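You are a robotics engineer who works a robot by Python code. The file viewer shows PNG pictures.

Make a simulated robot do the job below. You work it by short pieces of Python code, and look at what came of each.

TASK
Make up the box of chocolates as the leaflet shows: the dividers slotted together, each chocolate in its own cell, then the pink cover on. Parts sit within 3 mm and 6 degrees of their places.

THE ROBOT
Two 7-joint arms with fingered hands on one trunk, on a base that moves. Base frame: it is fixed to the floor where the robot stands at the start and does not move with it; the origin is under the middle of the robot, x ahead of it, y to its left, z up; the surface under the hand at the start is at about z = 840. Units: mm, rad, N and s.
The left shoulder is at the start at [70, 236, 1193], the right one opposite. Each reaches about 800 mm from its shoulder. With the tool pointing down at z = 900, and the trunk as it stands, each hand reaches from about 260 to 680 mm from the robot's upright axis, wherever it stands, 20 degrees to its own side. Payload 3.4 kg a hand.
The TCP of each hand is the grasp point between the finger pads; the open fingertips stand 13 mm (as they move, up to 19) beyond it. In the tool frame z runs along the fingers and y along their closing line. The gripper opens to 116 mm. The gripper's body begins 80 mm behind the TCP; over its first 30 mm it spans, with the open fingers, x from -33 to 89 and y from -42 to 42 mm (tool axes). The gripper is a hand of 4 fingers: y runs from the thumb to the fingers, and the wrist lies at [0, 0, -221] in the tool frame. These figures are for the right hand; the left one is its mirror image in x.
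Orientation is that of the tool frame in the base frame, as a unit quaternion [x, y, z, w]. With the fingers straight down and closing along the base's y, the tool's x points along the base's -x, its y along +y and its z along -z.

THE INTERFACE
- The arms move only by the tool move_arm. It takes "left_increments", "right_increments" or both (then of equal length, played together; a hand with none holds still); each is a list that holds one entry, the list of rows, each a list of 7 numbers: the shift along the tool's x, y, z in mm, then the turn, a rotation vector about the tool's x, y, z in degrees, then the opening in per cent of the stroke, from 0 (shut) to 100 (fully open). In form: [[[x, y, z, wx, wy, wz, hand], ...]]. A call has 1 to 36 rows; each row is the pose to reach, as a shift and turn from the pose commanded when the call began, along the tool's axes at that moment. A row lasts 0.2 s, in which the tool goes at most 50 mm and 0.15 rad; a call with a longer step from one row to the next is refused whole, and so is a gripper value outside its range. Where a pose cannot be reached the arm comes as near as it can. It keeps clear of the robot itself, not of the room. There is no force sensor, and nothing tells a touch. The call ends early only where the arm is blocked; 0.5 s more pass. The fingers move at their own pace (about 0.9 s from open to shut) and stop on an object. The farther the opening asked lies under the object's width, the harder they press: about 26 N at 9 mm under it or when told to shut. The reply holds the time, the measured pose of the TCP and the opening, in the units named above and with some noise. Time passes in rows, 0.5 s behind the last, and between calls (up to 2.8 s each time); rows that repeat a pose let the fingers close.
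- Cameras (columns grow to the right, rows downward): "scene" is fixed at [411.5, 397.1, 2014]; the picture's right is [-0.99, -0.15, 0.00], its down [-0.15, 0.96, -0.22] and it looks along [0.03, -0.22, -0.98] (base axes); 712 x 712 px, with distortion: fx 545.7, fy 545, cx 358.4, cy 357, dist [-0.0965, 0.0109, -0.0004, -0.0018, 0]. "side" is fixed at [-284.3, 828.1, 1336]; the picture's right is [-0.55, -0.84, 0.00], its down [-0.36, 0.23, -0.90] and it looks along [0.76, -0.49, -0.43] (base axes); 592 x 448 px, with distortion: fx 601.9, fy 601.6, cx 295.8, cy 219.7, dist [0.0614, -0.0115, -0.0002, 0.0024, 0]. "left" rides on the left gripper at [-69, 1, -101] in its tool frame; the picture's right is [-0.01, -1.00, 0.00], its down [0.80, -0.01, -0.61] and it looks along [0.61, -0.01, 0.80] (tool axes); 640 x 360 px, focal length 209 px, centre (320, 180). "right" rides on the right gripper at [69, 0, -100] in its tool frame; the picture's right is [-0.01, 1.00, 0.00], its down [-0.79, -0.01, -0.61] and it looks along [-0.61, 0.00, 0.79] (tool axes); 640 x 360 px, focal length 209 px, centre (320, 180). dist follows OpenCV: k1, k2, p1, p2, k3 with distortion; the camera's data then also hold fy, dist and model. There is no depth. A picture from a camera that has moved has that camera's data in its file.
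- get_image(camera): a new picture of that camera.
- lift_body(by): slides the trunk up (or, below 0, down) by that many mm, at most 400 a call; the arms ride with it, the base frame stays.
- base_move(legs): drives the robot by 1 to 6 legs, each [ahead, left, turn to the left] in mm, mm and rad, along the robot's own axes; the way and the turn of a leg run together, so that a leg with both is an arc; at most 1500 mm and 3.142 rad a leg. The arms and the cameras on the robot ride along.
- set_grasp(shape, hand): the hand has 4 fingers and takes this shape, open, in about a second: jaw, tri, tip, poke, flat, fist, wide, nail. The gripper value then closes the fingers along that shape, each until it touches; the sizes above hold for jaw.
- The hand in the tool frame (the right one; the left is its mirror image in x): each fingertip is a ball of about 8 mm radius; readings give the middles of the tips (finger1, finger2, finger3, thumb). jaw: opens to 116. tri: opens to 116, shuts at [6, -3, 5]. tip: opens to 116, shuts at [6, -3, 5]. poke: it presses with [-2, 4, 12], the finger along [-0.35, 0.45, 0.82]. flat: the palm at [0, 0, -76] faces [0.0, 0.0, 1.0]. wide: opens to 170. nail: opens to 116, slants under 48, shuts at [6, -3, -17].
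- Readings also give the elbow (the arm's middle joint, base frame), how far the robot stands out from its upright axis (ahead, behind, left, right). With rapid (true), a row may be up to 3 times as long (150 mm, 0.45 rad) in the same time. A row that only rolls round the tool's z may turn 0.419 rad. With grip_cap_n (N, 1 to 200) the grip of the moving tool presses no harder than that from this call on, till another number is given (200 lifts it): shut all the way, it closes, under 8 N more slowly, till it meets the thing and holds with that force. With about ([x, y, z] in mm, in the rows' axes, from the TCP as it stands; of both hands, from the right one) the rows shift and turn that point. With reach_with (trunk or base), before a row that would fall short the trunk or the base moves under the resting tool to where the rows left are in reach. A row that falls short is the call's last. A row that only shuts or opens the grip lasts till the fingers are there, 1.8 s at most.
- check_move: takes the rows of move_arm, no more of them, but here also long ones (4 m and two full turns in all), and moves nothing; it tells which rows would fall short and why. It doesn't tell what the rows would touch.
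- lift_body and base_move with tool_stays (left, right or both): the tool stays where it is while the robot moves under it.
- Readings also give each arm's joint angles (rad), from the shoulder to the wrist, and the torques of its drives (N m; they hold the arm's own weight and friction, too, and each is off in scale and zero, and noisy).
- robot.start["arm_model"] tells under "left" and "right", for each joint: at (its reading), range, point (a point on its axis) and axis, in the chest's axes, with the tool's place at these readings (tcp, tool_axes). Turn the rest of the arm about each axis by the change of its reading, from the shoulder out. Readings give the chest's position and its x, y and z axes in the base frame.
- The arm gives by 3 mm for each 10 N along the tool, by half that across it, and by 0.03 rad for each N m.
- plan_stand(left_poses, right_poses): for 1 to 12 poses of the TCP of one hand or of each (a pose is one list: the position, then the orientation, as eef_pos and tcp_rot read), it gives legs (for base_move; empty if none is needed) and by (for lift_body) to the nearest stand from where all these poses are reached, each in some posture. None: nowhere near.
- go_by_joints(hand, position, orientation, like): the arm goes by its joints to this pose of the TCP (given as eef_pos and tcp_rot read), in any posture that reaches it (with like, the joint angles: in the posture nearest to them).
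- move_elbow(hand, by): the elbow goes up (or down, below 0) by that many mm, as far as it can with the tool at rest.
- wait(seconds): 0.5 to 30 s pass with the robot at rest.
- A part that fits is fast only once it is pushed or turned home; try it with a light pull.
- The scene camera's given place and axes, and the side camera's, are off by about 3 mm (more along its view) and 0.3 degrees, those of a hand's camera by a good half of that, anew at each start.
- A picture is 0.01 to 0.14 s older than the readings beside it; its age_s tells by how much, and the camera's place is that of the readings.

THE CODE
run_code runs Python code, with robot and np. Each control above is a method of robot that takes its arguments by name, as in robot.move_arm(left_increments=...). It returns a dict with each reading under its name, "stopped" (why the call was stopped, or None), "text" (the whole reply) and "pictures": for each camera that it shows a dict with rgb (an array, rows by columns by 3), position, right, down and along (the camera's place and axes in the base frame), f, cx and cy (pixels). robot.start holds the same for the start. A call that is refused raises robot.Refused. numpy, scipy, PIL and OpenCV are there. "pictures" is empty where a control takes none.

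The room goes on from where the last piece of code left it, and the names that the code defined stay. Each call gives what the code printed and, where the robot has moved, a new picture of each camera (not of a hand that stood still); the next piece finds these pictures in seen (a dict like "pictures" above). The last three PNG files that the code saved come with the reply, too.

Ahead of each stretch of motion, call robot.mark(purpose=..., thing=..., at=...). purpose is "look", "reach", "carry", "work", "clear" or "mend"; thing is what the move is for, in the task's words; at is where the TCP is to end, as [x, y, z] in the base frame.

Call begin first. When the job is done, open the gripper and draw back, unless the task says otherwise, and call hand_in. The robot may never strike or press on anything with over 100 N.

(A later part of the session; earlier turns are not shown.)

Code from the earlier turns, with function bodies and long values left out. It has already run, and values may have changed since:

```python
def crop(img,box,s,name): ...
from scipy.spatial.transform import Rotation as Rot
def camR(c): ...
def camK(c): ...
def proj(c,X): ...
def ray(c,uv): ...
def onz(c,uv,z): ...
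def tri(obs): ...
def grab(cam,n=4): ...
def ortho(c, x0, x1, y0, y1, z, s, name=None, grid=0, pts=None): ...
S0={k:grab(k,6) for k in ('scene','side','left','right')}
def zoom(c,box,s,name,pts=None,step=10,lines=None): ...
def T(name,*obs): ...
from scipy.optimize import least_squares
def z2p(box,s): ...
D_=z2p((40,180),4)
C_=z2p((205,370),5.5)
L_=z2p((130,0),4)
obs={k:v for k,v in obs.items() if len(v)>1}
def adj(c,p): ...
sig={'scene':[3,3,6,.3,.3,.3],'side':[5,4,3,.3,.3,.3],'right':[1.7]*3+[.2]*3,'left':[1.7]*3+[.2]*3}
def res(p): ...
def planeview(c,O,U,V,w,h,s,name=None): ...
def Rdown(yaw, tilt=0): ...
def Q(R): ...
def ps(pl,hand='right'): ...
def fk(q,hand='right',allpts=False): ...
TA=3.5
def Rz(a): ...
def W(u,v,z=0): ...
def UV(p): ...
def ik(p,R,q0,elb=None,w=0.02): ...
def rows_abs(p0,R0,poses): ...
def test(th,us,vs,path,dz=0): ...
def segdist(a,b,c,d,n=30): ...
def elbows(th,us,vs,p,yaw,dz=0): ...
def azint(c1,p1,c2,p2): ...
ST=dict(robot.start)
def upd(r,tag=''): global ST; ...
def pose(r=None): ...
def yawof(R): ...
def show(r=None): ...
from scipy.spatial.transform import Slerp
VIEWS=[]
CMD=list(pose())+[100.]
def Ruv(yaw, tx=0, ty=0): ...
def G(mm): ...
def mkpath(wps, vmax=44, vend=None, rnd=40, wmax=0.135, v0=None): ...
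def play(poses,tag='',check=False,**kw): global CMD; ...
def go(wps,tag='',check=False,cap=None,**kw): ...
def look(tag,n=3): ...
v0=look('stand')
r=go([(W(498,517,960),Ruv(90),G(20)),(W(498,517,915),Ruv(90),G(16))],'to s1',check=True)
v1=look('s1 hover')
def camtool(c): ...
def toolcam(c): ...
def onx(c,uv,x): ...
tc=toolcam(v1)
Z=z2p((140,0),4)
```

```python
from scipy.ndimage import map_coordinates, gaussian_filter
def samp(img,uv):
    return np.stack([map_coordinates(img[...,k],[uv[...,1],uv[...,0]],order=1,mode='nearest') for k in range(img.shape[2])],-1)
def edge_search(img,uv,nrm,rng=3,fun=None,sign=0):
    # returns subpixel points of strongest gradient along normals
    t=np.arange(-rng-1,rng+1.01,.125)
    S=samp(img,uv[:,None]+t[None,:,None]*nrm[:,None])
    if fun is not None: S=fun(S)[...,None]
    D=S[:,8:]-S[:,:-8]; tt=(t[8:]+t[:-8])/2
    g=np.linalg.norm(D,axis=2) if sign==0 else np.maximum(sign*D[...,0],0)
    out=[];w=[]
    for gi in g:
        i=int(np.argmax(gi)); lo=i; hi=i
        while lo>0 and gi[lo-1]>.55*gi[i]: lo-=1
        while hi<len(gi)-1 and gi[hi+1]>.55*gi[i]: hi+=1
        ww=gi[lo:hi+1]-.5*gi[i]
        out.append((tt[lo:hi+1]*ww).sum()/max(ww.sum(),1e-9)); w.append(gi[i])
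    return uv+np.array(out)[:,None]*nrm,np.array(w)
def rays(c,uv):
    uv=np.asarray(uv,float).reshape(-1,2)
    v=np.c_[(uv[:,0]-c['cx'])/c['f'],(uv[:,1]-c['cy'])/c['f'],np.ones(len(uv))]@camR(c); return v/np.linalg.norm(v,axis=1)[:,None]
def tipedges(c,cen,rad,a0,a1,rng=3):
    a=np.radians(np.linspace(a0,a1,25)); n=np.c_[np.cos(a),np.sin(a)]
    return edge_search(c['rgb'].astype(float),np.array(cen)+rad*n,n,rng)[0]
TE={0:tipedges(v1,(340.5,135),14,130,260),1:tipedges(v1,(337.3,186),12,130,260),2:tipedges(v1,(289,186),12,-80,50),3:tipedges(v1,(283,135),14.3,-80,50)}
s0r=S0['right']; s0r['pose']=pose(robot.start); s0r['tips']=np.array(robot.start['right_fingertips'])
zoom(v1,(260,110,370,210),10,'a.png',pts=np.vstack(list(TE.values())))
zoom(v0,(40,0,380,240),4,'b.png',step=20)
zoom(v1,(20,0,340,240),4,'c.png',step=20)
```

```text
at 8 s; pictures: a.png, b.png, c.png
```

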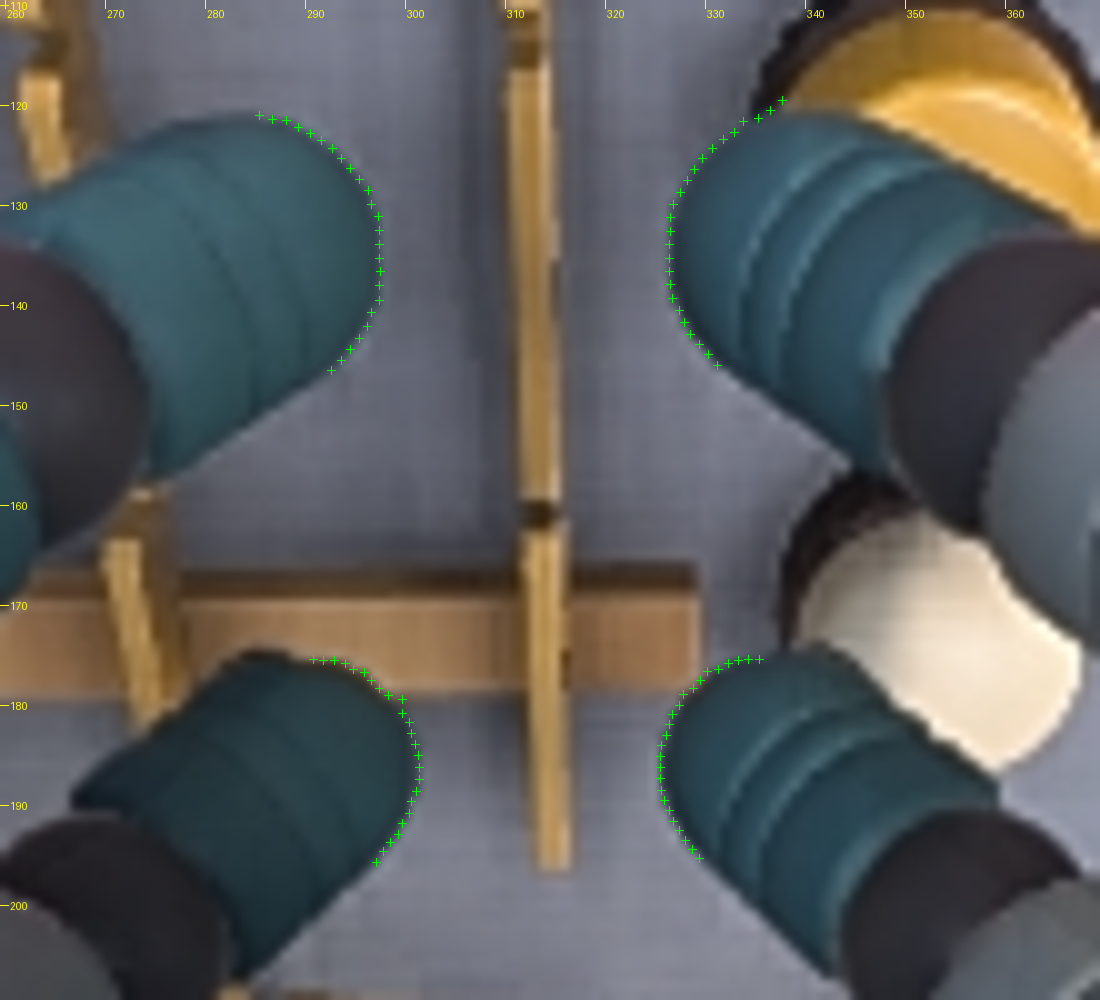

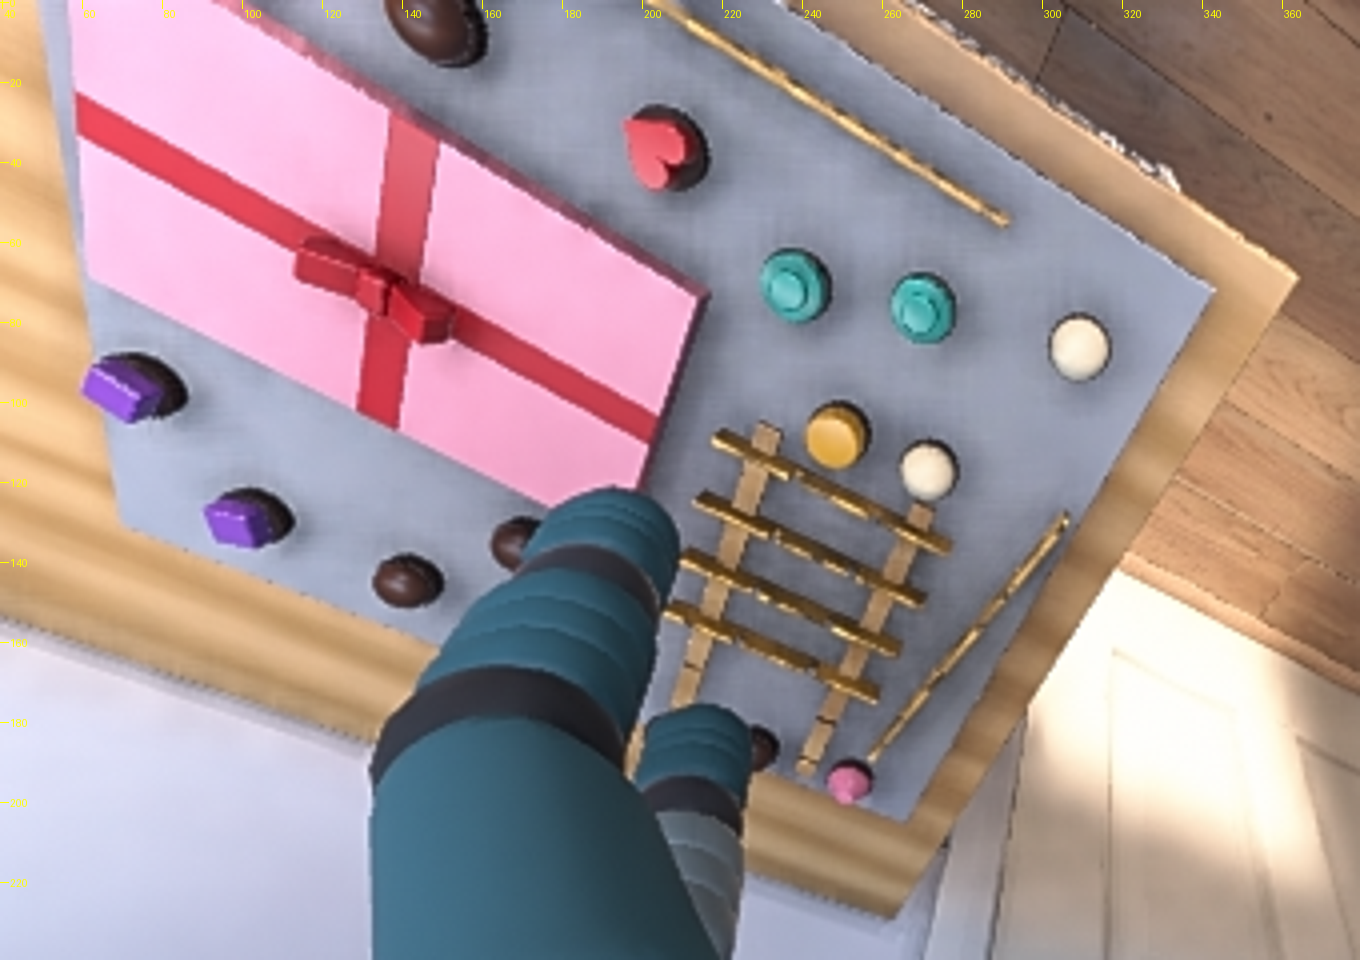

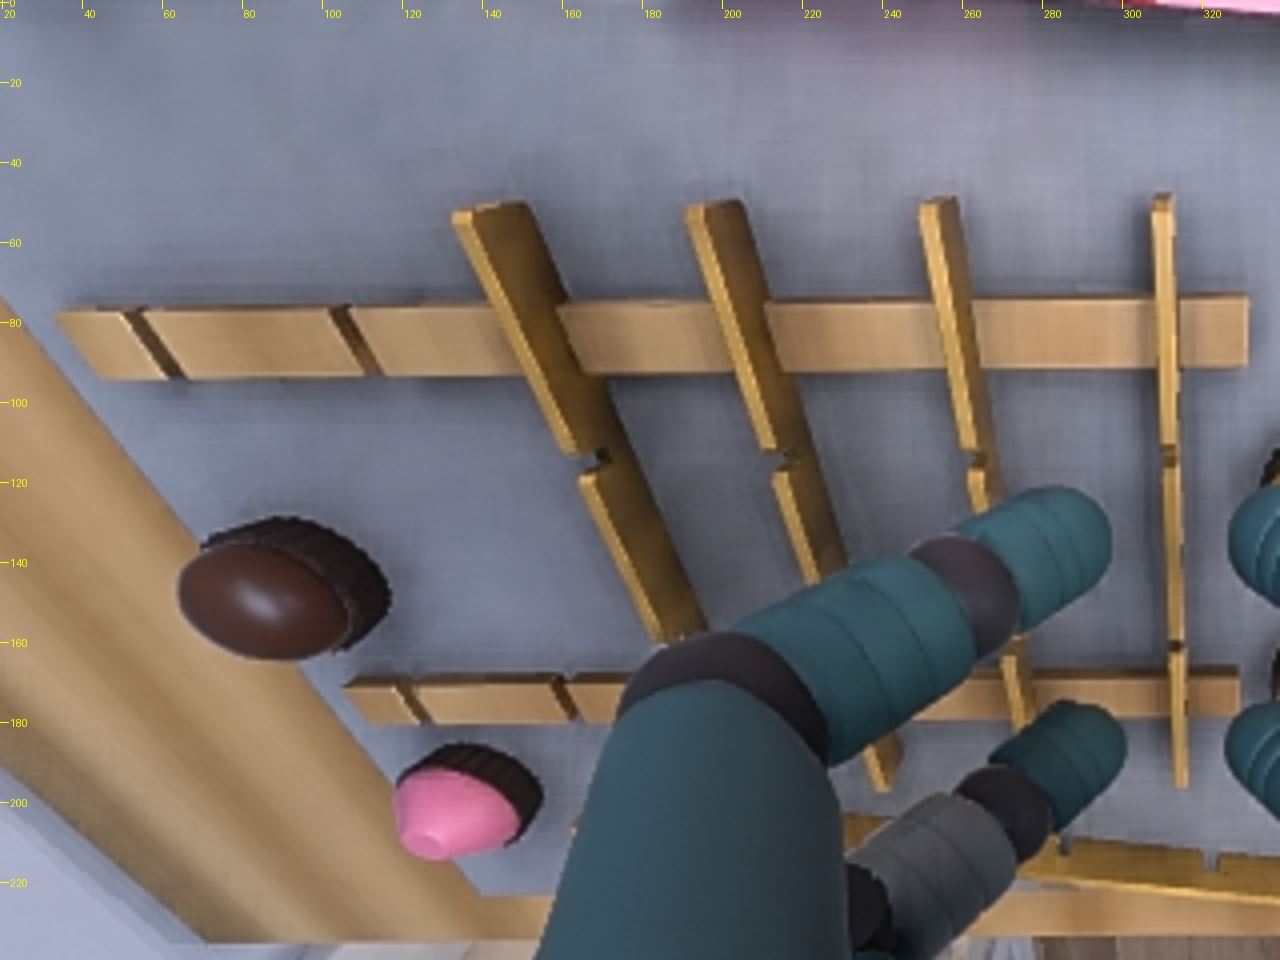

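```python
A_=z2p((40,0),4); B_=z2p((20,0),4); Z=z2p((140,0),4)
add={'lid_nl':dict(v0=A_(698,297),v1=Z(1106,37)),'lid_fr':dict(v0=A_(86,278)),'mat_nl':dict(v0=A_(1217,290)),'mat_fr':dict(v0=A_(120,522)),
'mat_fl':dict(v0=A_(907,822),v1=B_(482,896),side=D_(40,314)),'tab_fl':dict(v0=A_(893,918),v1=B_(207,942)),
'tab_nl':dict(v0=A_(1300,277),v1=(465.5,231),scene=C_(1153,1445)),
'yel2':dict(v0=A_(833,439)),'teal1':dict(v0=A_(789,289),v1=Z(1217,310)),'teal2':dict(v0=A_(919,314),v1=Z(1223,600),side=D_(667,522),left=L_(491,262)),
'pur1':dict(v0=A_(110,394)),'long1_l':dict(v0=A_(1008,224)),'long2_n':dict(v0=A_(1065,523)),'long2_f':dict(v0=A_(868,761)),
's1_l':dict(v0=A_(947,552),v1=Z(702,787)),'s1_r':dict(v0=A_(713,443),v1=Z(683,201)),'s4_l':dict(v0=A_(874,701)),'s4_r':dict(v0=A_(665,614),v1=B_(460,213)),
's3_l':dict(v0=A_(893,654),v1=B_(882,791),scene=C_(421,1144)),'s2_r':dict(v0=A_(695,503),v1=B_(929,203),scene=C_(558,800)),
'pinkB':dict(v0=A_(846,795),v1=B_(425,844),side=D_(174,249))}
OBS={k:dict(v) for k,v in obs.items()}
del OBS['box_nl']['scene']
for k,v in add.items(): OBS.setdefault(k,{}).update(v)
M0t=np.array([69.2,0.5,-100.1]); M0R=Rot.from_matrix(np.array([camtool(c)[1] for c in (s0r,v0,v1)])).mean().as_matrix()
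print([camtool(c)[0] for c in (s0r,v0,v1)],M0R.round(4).tolist())
def toolpose(c):
    Rc=camR(c).T@M0R; pc=c['position']-Rc@M0t; p,R=c['pose']
    return (p+pc)/2,Rot.from_matrix(np.array([R,Rc])).mean().as_matrix()
def mount(m): return M0t+m[:3], M0R@Rot.from_rotvec(np.radians(m[3:6])).as_matrix().T
def handcam(c,m,d=np.zeros(6),tp=None):
    p,R=tp or c.get('tp') or toolpose(c); p=p+d[:3]; R=Rot.from_rotvec(np.radians(d[3:])).as_matrix()@R
    t,Rm=mount(m); o=dict(c); o['position']=p+R@t; o['right'],o['down'],o['along']=Rm@R.T; o['cx']=319.5; o['cy']=179.5; o['tool']=(p,R); return o
def incam(c,m): return handcam(c,m,tp=(np.zeros(3),np.eye(3)))
HV={'right':s0r,'v0':v0,'v1':v1}
for c in HV.values(): c['tp']=toolpose(c)
names=list(OBS); fx=['scene','side','left']
def allc(p):
    cs={k:adj(S0[k],p[6*i:6*i+6]) for i,k in enumerate(fx)}; m=p[18:24]
    for i,k in enumerate(HV): cs[k]=handcam(HV[k],m,p[24+6*i:30+6*i])
    return cs
n0=24+6*len(HV)
cs=allc(np.zeros(n0)); X0=np.array([tri([(cs[k],uv) for k,uv in OBS[n].items()])[0] for n in names])
def res(p):
    cs=allc(p); X=p[n0+13:].reshape(-1,3); r=[]
    for n,x in zip(names,X):
        for k,uv in OBS[n].items(): r+=list((proj(cs[k],x)-uv)/.5)
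    for i,k in enumerate(fx): r+=list(p[6*i:6*i+6]/sig[k])
    r+=list(p[18:24]/np.array([2.5]*3+[.3]*3))
    for i in range(len(HV)): r+=list(p[24+6*i:30+6*i]/np.array([.5]*3+[.1]*3))
    tcam=incam(v1,p[18:24]); rad=8+p[n0+12]
    for j in range(4):
        cen=v1['tips'][j]+p[n0+3*j:n0+3*j+3]; e=TE[j][:-4] if j==0 else TE[j]
        d=np.linalg.norm(np.cross(rays(tcam,e),cen-tcam['position']),axis=1)
        r+=list((d-rad)/.3)
    r+=list(p[n0:n0+12]/.5); r.append(p[n0+12]/.4)
    return np.array(r)
o=least_squares(res,np.r_[np.zeros(n0+13),X0.ravel()],loss='soft_l1')
print('fixed',o.x[:18].reshape(3,6),'mount',o.x[18:24],'views',o.x[24:n0].reshape(-1,6),'tips',o.x[n0:n0+13],sep='\n')
MM=o.x[18:24].copy(); cs=allc(o.x); PX=dict(zip(names,o.x[n0+13:].reshape(-1,3))); CA={k:o.x[6*i:6*i+6] for i,k in enumerate(fx)}
for n in names: print(n,UV(PX[n]),{k:np.round(proj(cs[k],PX[n])-uv,1).tolist() for k,uv in OBS[n].items()})
print('sd',np.sqrt(np.diag(np.linalg.inv(o.jac.T@o.jac)))[18:24])
```

```text
[array([ 70.5 ,   0.6 , -99.96]), array([  67.9 ,    0.71, -100.46]), array([ 69.9 ,   0.89, -99.6 ])] [[-0.0089, 1.0, -0.0019], [-0.7945, -0.0083, -0.6072], [-0.6072, -0.0039, 0.7945]]
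fixed
[[-0.8   3.04 -0.37  0.43 -0.03 -0.24]
 [-1.05  2.49 -3.16  0.1  -0.1  -0.13]
 [-0.89  0.5  -0.57  0.11  0.09 -0.04]]
mount
[ 2.04  3.74 -4.58 -0.09 -0.29 -0.06]
views
[[ 0.18 -0.04  0.13  0.05  0.01 -0.  ]
 [ 0.18 -0.26  0.2  -0.04 -0.1  -0.02]
 [-0.27  0.14 -0.22 -0.01  0.04  0.01]]
tips
[-0.94 -0.84 -0.24 -0.25 -0.08 -0.14  0.6  -0.03  0.52 -0.12  0.54 -0.03 -0.16]
lid_nr [419.45 215.88 864.64] {'right': [-0.0, -0.2], 'side': [0.4, -0.4], 'scene': [0.1, -0.1], 'left': [-0.6, -0.6]}
lid_nl [435.78 443.59 866.14] {'right': [0.3, -0.3], 'side': [-0.4, 0.3], 'left': [0.1, -0.5], 'v0': [0.2, 0.2], 'v1': [0.1, -0.2]}
lid_fl [577.07 433.55 866.96] {'right': [-0.1, -0.5], 'side': [-0.3, -0.2], 'scene': [0.0, -0.1]}
lid_fr [561.63 206.03 866.93] {'right': [-0.2, -0.1], 'side': [-0.1, -0.6], 'scene': [-0.1, 0.1], 'v0': [0.2, -0.3]}
mat_nr [318.64 188.   846.23] {'side': [0.3, -0.2], 'scene': [-0.5, -0.2], 'left': [-0.8, 0.0]}
mat_nl [319.15 647.49 847.98] {'side': [-0.3, -0.0], 'scene': [0.2, -0.1], 'left': [-0.0, -0.0], 'v0': [-0.2, -0.2]}
mat_fr [714.82 187.79 849.74] {'side': [-0.1, 0.1], 'right': [-0.0, -0.1], 'v0': [-0.1, 0.1]}
yel1 [382.85 245.57 871.57] {'right': [0.0, 0.4], 'side': [-0.5, 0.5], 'scene': [0.0, 0.1], 'left': [0.9, 0.9]}
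yel2 [465.75 517.23 873.69] {'right': [0.1, 0.1], 'side': [0.2, 0.4], 'scene': [0.2, 0.0], 'v0': [-0.3, 0.7]}
teal1 [410.68 479.14 873.2 ] {'right': [0.0, 0.1], 'side': [0.3, 0.3], 'scene': [0.1, -0.2], 'left': [0.1, 0.0], 'v0': [-0.4, 0.4], 'v1': [0.0, 0.2]}
pur1 [612.62 214.16 874.17] {'right': [0.2, 0.3], 'side': [0.2, 0.2], 'scene': [-0.0, 0.0], 'v0': [-0.0, -0.0]}
long1_r [340.42 339.49 864.4 ] {'side': [-0.5, 0.1], 'scene': [0.3, 0.1], 'left': [0.7, 0.1]}
long1_l [340.65 552.04 864.64] {'side': [0.1, 0.0], 'left': [-0.3, -0.1], 'v0': [-0.2, -0.1]}
long2_f [659.99 603.67 865.24] {'side': [0.0, -0.1], 'scene': [0.2, -0.1], 'right': [-0.1, 0.3], 'v0': [0.7, -0.0]}
long2_n [450.06 637.89 864.83] {'side': [0.0, -0.2], 'scene': [-0.6, 0.4], 'left': [0.3, 0.0], 'v0': [0.4, -0.1]}
s1_l [498.69 590.29 865.1 ] {'side': [0.7, 0.3], 'scene': [-0.2, -0.2], 'right': [0.4, -0.2], 'v0': [0.2, 0.7], 'v1': [-0.2, -0.1]}
s1_r [498.13 463.46 864.79] {'side': [-0.2, -0.2], 'scene': [0.1, 0.4], 'right': [-0.6, 0.3], 'v0': [-0.4, -1.2], 'v1': [0.1, 0.2]}
s4_l [611.28 590.69 867.1 ] {'side': [0.2, -0.2], 'scene': [0.0, 0.1], 'right': [-0.2, -0.2], 'v0': [0.7, 0.3]}
s4_r [612.09 463.46 864.76] {'side': [0.1, -0.0], 'scene': [-0.5, 0.5], 'right': [0.1, 0.3], 'v0': [-0.2, -0.6], 'v1': [0.1, -0.1]}
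box_nl [402.13 -67.58 877.63] {'side': [0.0, 0.0], 'right': [0.0, 0.0]}
box_nr [ 406.86 -296.37  871.98] {'side': [0.2, -0.0], 'right': [0.1, 0.1]}
box_fr [ 542.56 -297.06  872.48] {'side': [-0.2, 0.0], 'scene': [0.2, -0.1]}
box_fl [540.8  -74.55 875.22] {'right': [-0.1, 0.1], 'scene': [0.0, 0.2]}
box_fr_floor [ 538.35 -292.78  845.39] {'side': [-0.3, 0.0], 'scene': [0.2, -0.2]}
heart [ 455.96   28.09 1079.48] {'side': [0.1, 0.1], 'right': [-0.0, 0.2], 'scene': [0.2, 0.1]}
leaf_l [613.21 -17.12 844.01] {'side': [0.2, -0.2], 'right': [-0.1, -0.4], 'scene': [-0.6, 0.4]}
mat_fl [717.68 646.61 848.96] {'v0': [-0.2, 0.1], 'v1': [0.1, -0.1], 'side': [-0.2, -0.2]}
tab_fl [833.9  677.45 841.14] {'v0': [-0.1, 0.2], 'v1': [0.1, -0.0]}
tab_nl [295.8  680.14 840.68] {'v0': [-0.0, -0.1], 'v1': [-0.1, 0.1], 'scene': [0.1, -0.1]}
teal2 [391.01 532.91 873.75] {'v0': [-0.1, 0.1], 'v1': [-0.0, -0.4], 'side': [-0.2, -0.1], 'left': [-0.5, 0.5]}
s3_l [573.49 588.44 867.3 ] {'v0': [0.5, 0.5], 'v1': [0.1, 0.0], 'scene': [0.0, -1.0]}
s2_r [536.22 463.26 864.02] {'v0': [-0.1, -0.6], 'v1': [-0.1, 0.1], 'scene': [-0.1, 0.0]}
pinkB [687.98 597.37 875.1 ] {'v0': [-0.6, 0.1], 'v1': [0.0, 0.1], 'side': [0.0, 0.3]}
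sd [0.81 0.43 1.03 0.11 0.16 0.11]
at 8 s; pictures: none, as the robot has not moved
```

```python
def rebase(tp,a=1.0):
    # blend the tracked command towards a measured tool pose (no motion)
    global CMD
    p,R=tp; d=Rot.from_matrix(R@CMD[1].T).as_rotvec()
    CMD=[CMD[0]+a*(p-CMD[0]),Rot.from_rotvec(a*d).as_matrix()@CMD[1],CMD[2]]
def look(tag,n=3):
    c=grab('right',n); c['tag']=tag; c['pose']=pose(); c['cmd']=list(CMD); c['tips']=np.array(ST['right_fingertips']); c['q']=ST['right_joint angles']; c['tp']=toolpose(c); VIEWS.append(c)
    h=handcam(c,MM); p,R=c['tp']
    print('   look',tag,'tool uvz',UV(p),'yaw %.2f'%yawof(R),'lean',np.degrees(Rz(-TA)@R[:,2])[:2],'-cmd',UV(p-CMD[0]))
    return h
p,R=cs['v1']['tool']; print(UV(p),yawof(R))
rebase(cs['v1']['tool'])
d=UV(PX['s1_l']-PX['s1_r']); ys1=np.degrees(np.arctan2(d[1],d[0])); print(ys1)
r=go([(W(498.4,517.5,881),Ruv(ys1),G(10))],'down s1',vmax=16)
v2=look('s1 low')
def toolpts(h,pts): return proj(h,np.array(pts)@h['tool'][1].T+h['tool'][0])
zoom(v2,(230,0,400,220),6,'a.png',step=20,pts=np.vstack([proj(v2,np.array([PX['s1_l'],PX['s1_r'],PX['s2_r']])),toolpts(v2,v2['tips'])]))
```

```text
[497.25 518.37 918.29] 89.70637022977145
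89.74534074905006
[down s1] rows 5  meas-cmd uvz [ 0.98 -0.72 -2.5 ] rot(deg,uvz) [-0.09 -0.24  0.32] open 10.5 stopped None
   look s1 low tool uvz [499.85 516.59 878.32] yaw 90.12 lean [ 0.31 -0.12] -cmd [ 1.45 -0.91 -2.68]
at 9 s; pictures: scene, right, side, a.png
```

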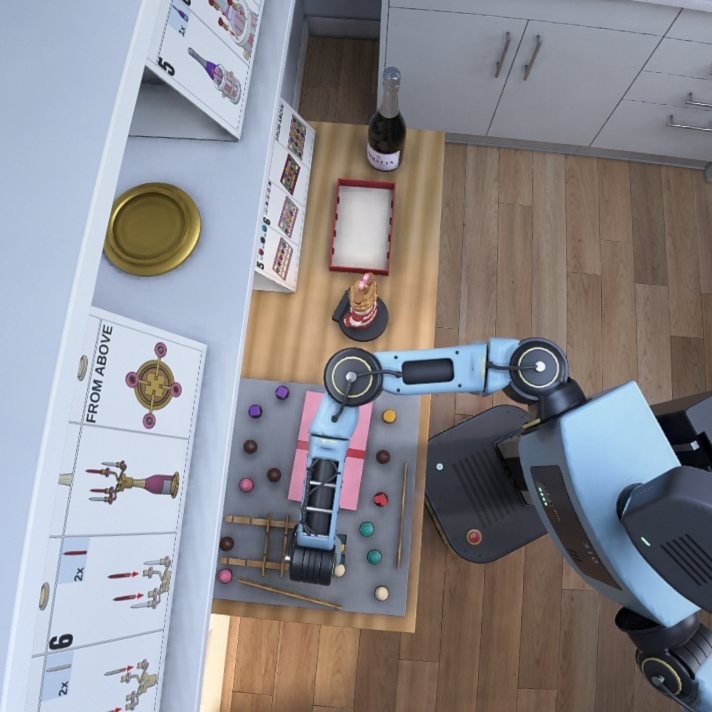

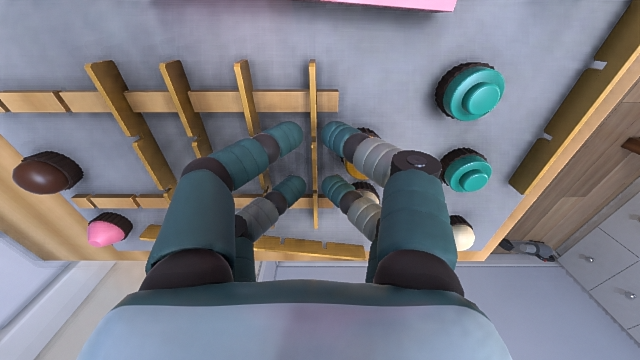

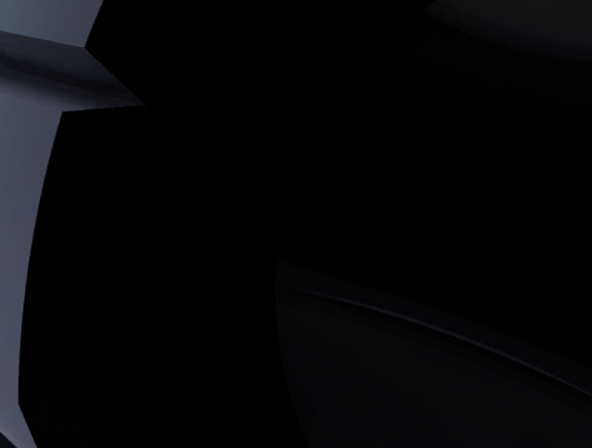

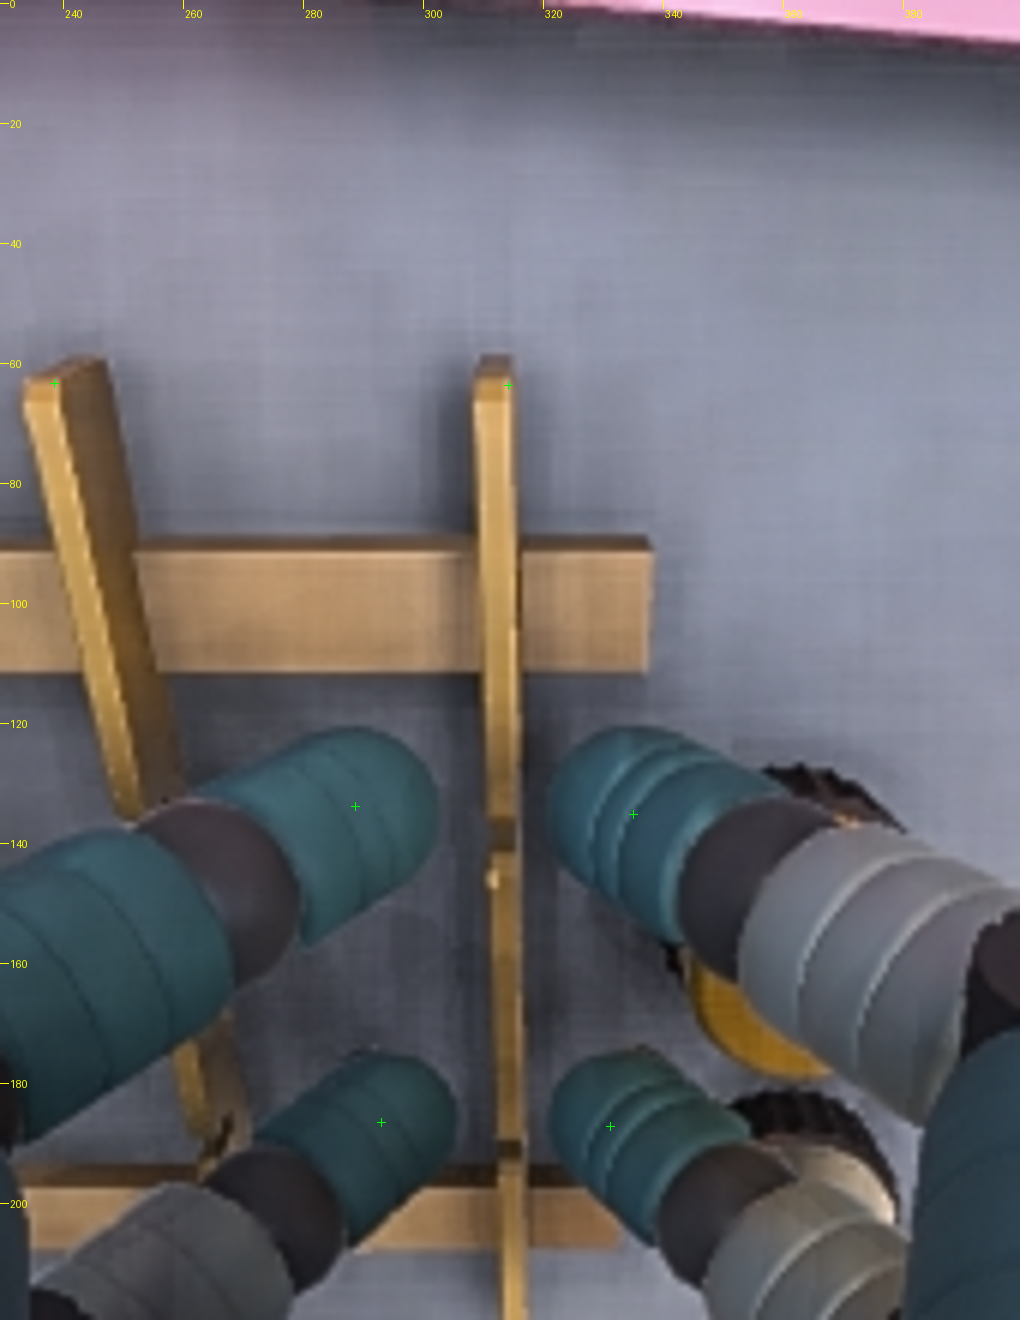

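```python
def rel(du=0,dv=0,dz=0,dyaw=0,g=None,base=None):
    b=base or CMD
    return (b[0]+W(du,dv,dz),Rz(dyaw)@b[1],b[2] if g is None else g)
def grip(g,tag='grip',cap=None,n=1):
    return play([(CMD[0],CMD[1],g)]*n,tag,**({'grip_cap_n':cap} if cap else {}))
rebase(v2['tp'],.7)
r=go([rel(-.5,.6,-14.3,-.2)],'down',vmax=9,vend=3,v0=5); show()
v3=look('s1 at grip',1)
r=grip(0,'close',cap=15); show()
v4=look('s1 closed',2)
zoom(v3,(230,40,400,240),5,'a.png',step=20); zoom(v4,(230,40,400,240),5,'b.png',step=20)
```

```text
[down] rows 4  meas-cmd uvz [-1.01 -0.19  0.78] rot(deg,uvz) [0.24 0.05 0.18] open 10.5 stopped None
t 10.4 stopped None uvz [497.91 517.27 865.6 ] yaw 89.99 zax [0.0029, 0.0027, -1.0] open 10.5
  q [1.422, 0.525, -1.684, 1.499, 1.449, -1.368, -1.62] elbow [ 452.  219. 1150.] base [-24.7, 361.1, 0.582] chest [-18.4, 362.6, 1190.3]
  tips [[18.8, 13.0, 3.9], [-19.4, 11.9, 4.1], [-18.7, -13.9, 4.2], [19.3, -13.2, 5.0]] tq [11.7, -0.59, 5.02, 0.58, 0.15, -0.1, -0.14]
   look s1 at grip tool uvz [498.28 517.38 865.48] yaw 89.90 lean [0.24 0.14] -cmd [-0.63 -0.08  0.66]
[close] rows 1  meas-cmd uvz [ 1.07 -0.72 -0.92] rot(deg,uvz) [0.24 0.05 0.18] open 0.0 stopped None
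t 11.7 stopped None uvz [499.98 516.74 863.9 ] yaw 89.99 zax [0.0029, 0.0027, -1.0] open 0.0
  q [1.421, 0.527, -1.684, 1.497, 1.447, -1.368, -1.621] elbow [ 452.  219. 1150.] base [-24.7, 361.1, 0.582] chest [-18.2, 362.7, 1190.3]
  tips [[19.1, 8.5, 3.9], [-18.8, 7.2, 4.0], [-19.4, -5.6, 4.1], [18.2, -6.4, 4.0]] tq [12.33, -0.03, 5.37, 1.06, 0.27, 0.03, 0.0]
   look s1 closed tool uvz [499.44 516.73 863.94] yaw 89.88 lean [0.25 0.15] -cmd [ 0.52 -0.73 -0.88]
at 12 s; pictures: scene, right, side, a.png, b.png
```

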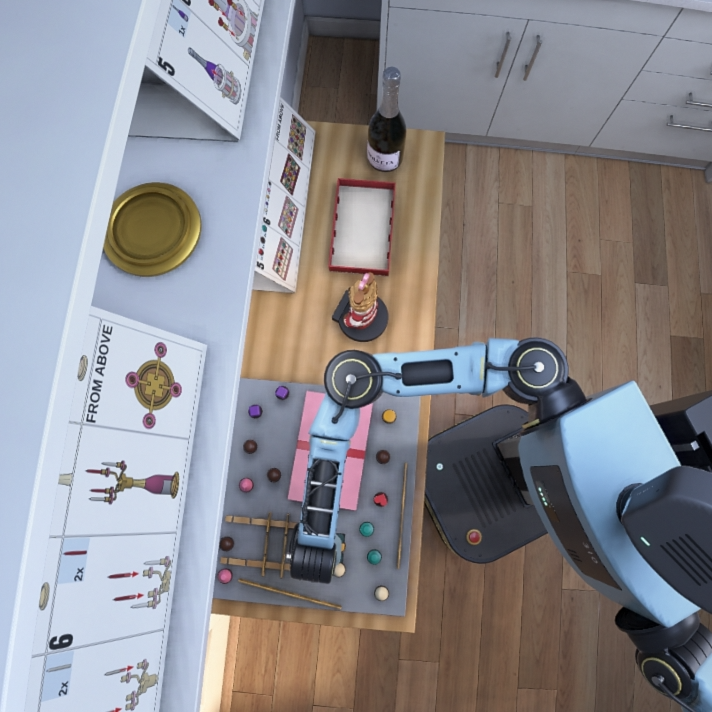

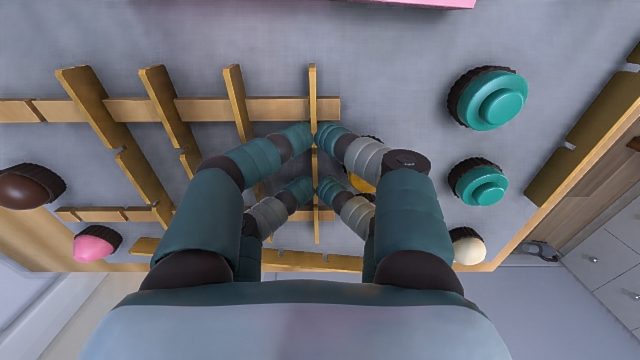

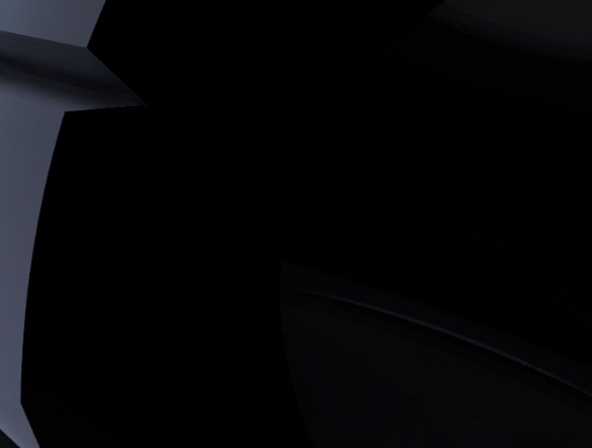

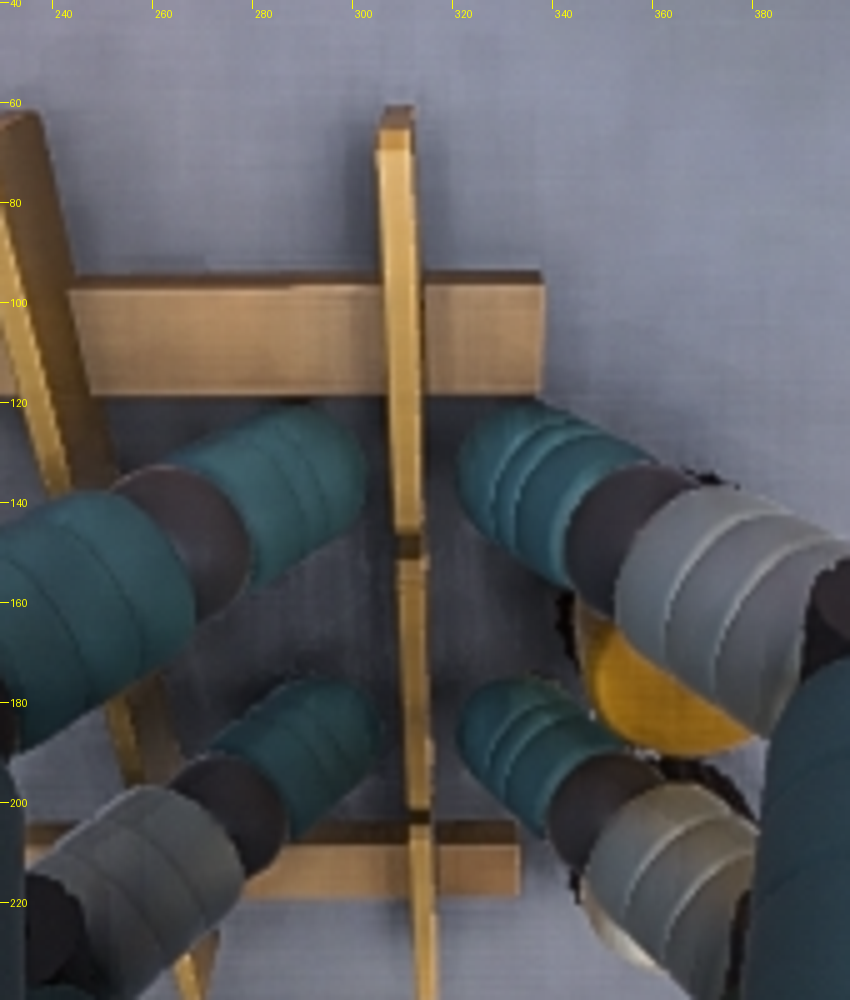

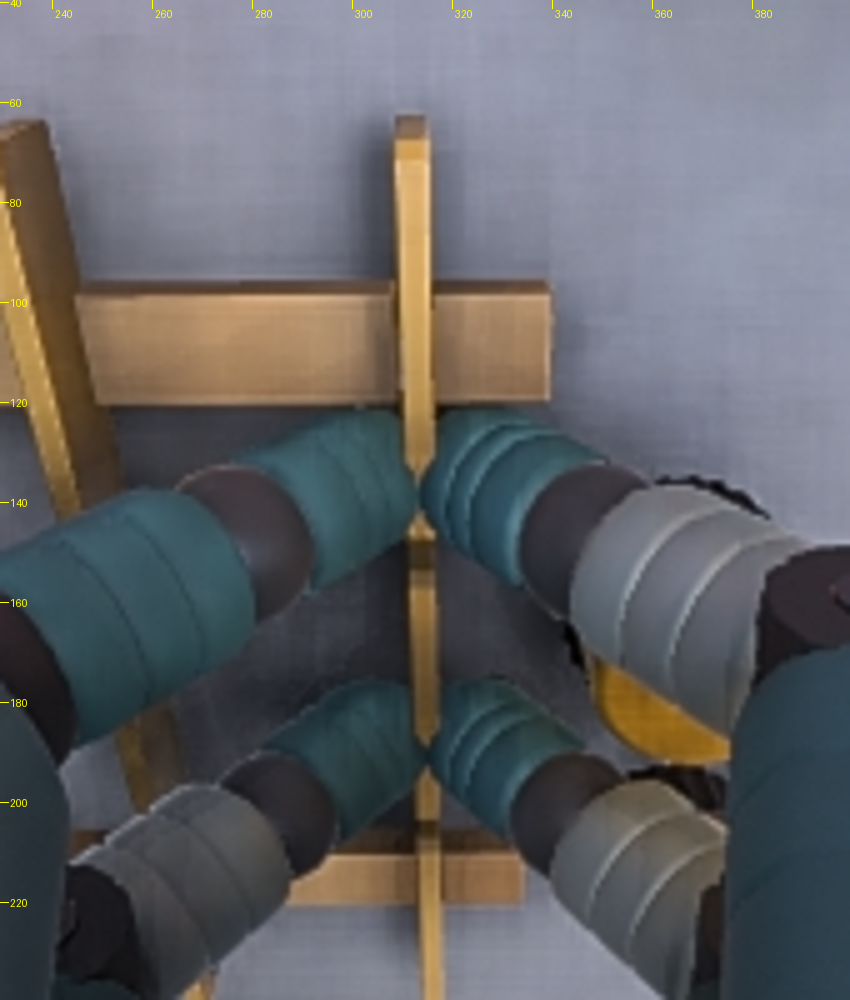

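```python
tcam=incam(v4,MM)
Zb=z2p((230,40),5)
for z in (-3,0,3,6):
    a=onz(tcam,Zb(423,562),z); b=onz(tcam,Zb(427,828),z); e=onz(tcam,Zb(412,138),z)
    print(z,a,b,a[0]-b[0],e)
zoom(v4,(280,105,350,215),12,'a.png',step=10,pts=toolpts(v4,v4['tips']))
ts=incam(s0r,MM)
zoom(s0r,(160,105,250,215),10,'b.png',pts=proj(ts,s0r['tips'])); zoom(s0r,(385,105,475,215),10,'c.png',pts=proj(ts,s0r['tips']))
```

```text
-3 [12.16  1.13 -3.  ] [-29.16   0.7   -3.  ] 41.32460113044011 [54.34  1.18 -3.  ]
0 [10.42  1.04  0.  ] [-32.12   0.59   0.  ] 42.54384541111042 [53.84  1.08  0.  ]
3 [8.68 0.95 3.  ] [-35.08   0.49   3.  ] 43.763089691780756 [53.34  0.99  3.  ]
6 [6.94 0.86 6.  ] [-38.05   0.38   6.  ] 44.98233397245107 [52.84  0.9   6.  ]
at 12 s; pictures: a.png, b.png, c.png
```

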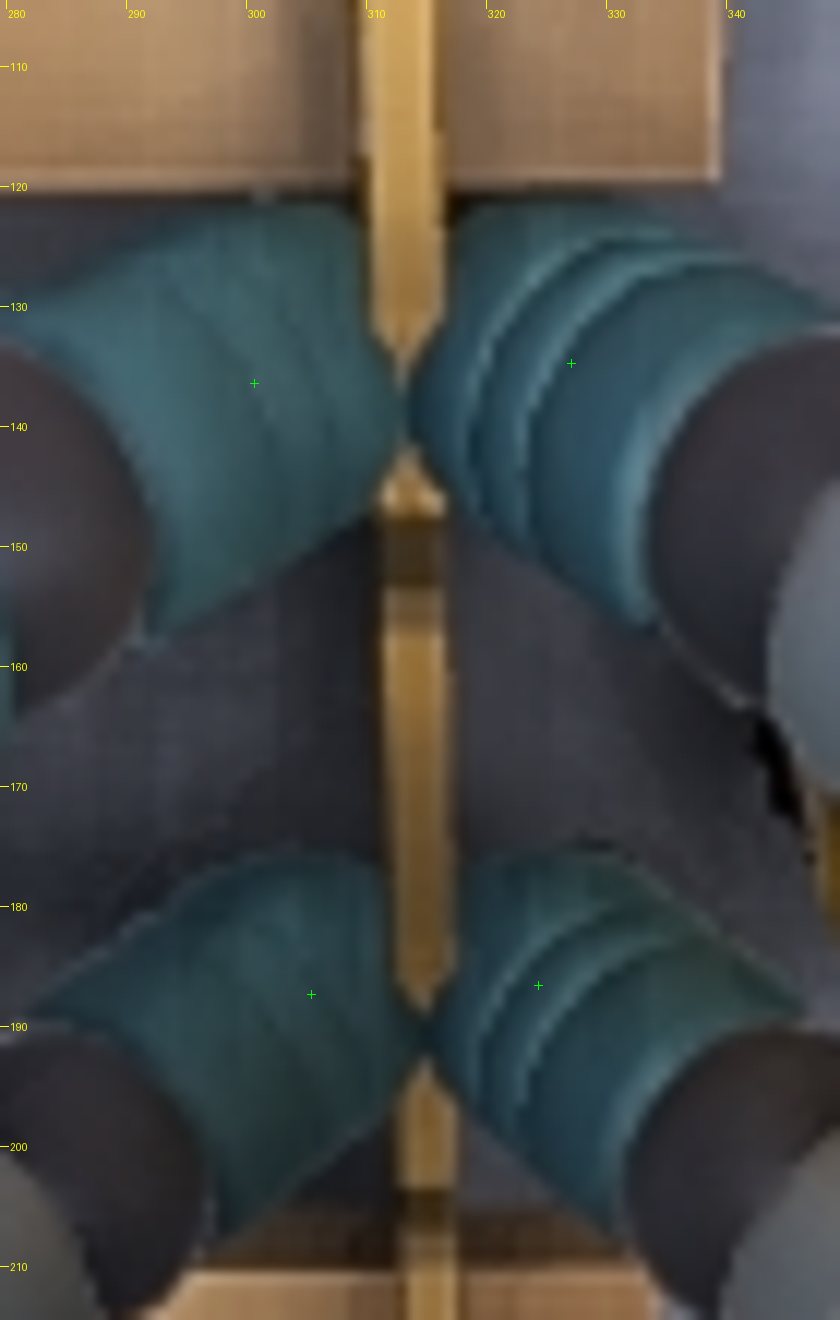

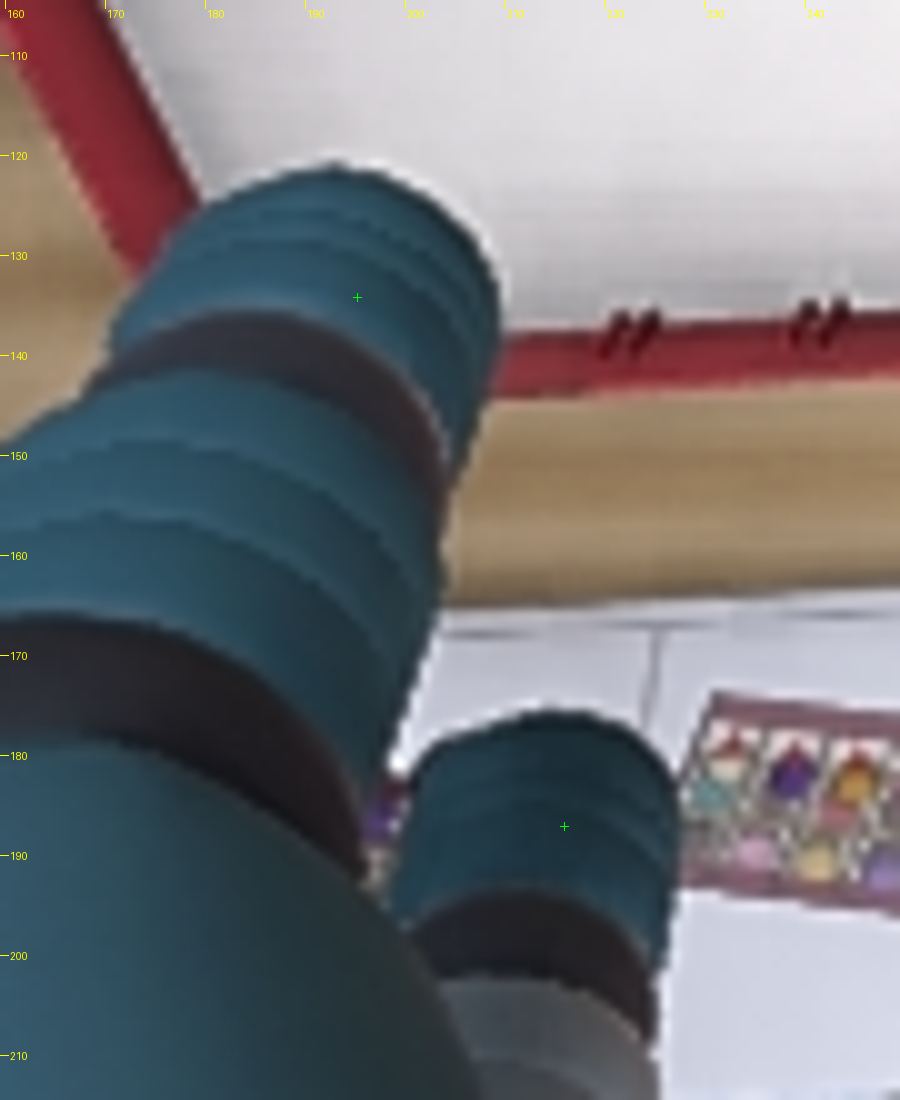

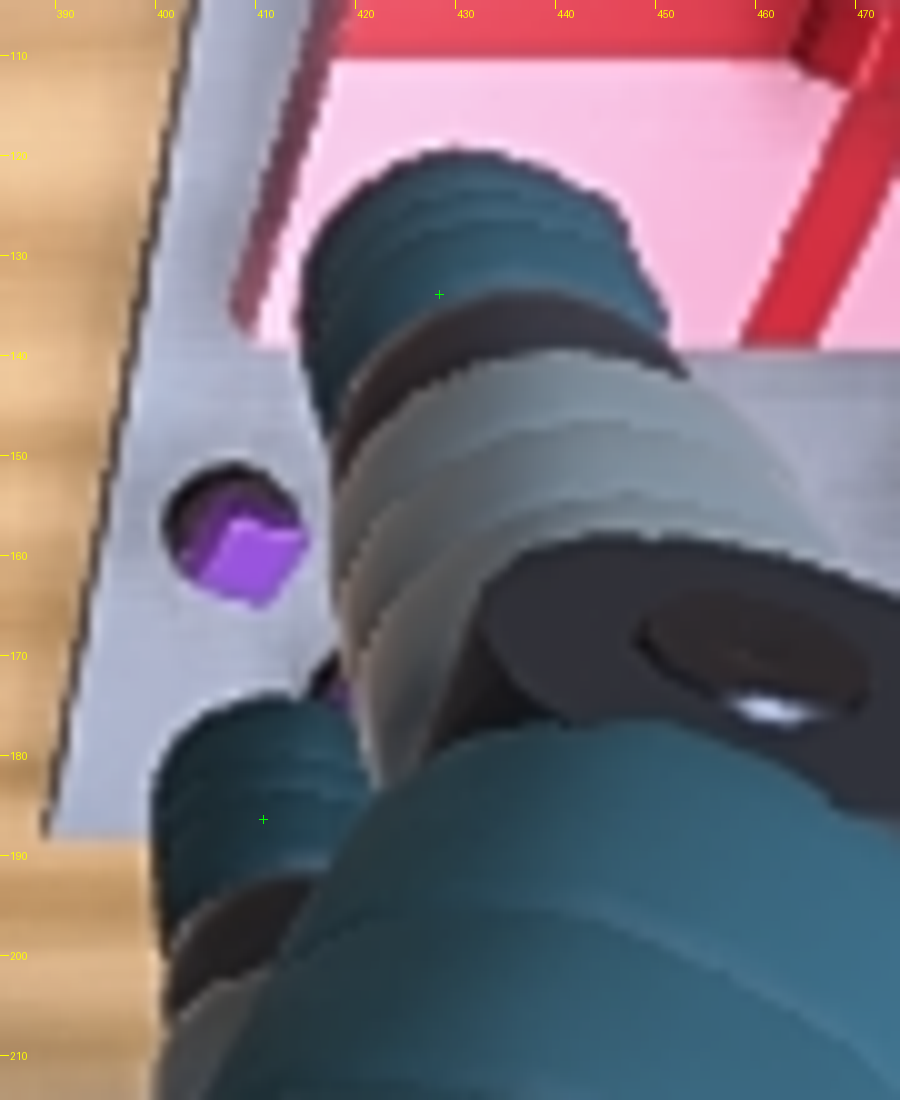

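```python
robot.mark(purpose='carry',thing='short divider',at=W(473,-250,861).tolist())
r=go([rel(0,0,55)],'lift',vmax=20,v0=5,vend=12); show()
v5=look('s1 lifted',2)
zoom(v5,(230,40,400,260),5,'a.png',step=20)
```

```text
[lift] rows 5  meas-cmd uvz [-0.55 -0.92 -0.12] rot(deg,uvz) [0.24 0.05 0.18] open 0.0 stopped None
t 13.3 stopped None uvz [498.36 516.54 919.7 ] yaw 89.99 zax [0.0029, 0.0027, -1.0] open 0.0
  q [1.504, 0.555, -1.639, 1.55, 1.51, -1.461, -1.611] elbow [ 453.  212. 1179.] base [-24.7, 361.1, 0.582] chest [-18.7, 363.0, 1193.5]
  tips [[19.1, 8.5, 3.9], [-18.7, 7.5, 4.2], [-19.4, -5.6, 4.1], [18.2, -6.4, 4.0]] tq [12.69, -0.02, 5.64, 0.96, 0.18, -0.05, -0.01]
   look s1 lifted tool uvz [497.7  516.2  919.42] yaw 89.87 lean [0.3  0.13] -cmd [-1.22 -1.26 -0.4 ]
at 13 s; pictures: scene, right, side, a.png
```

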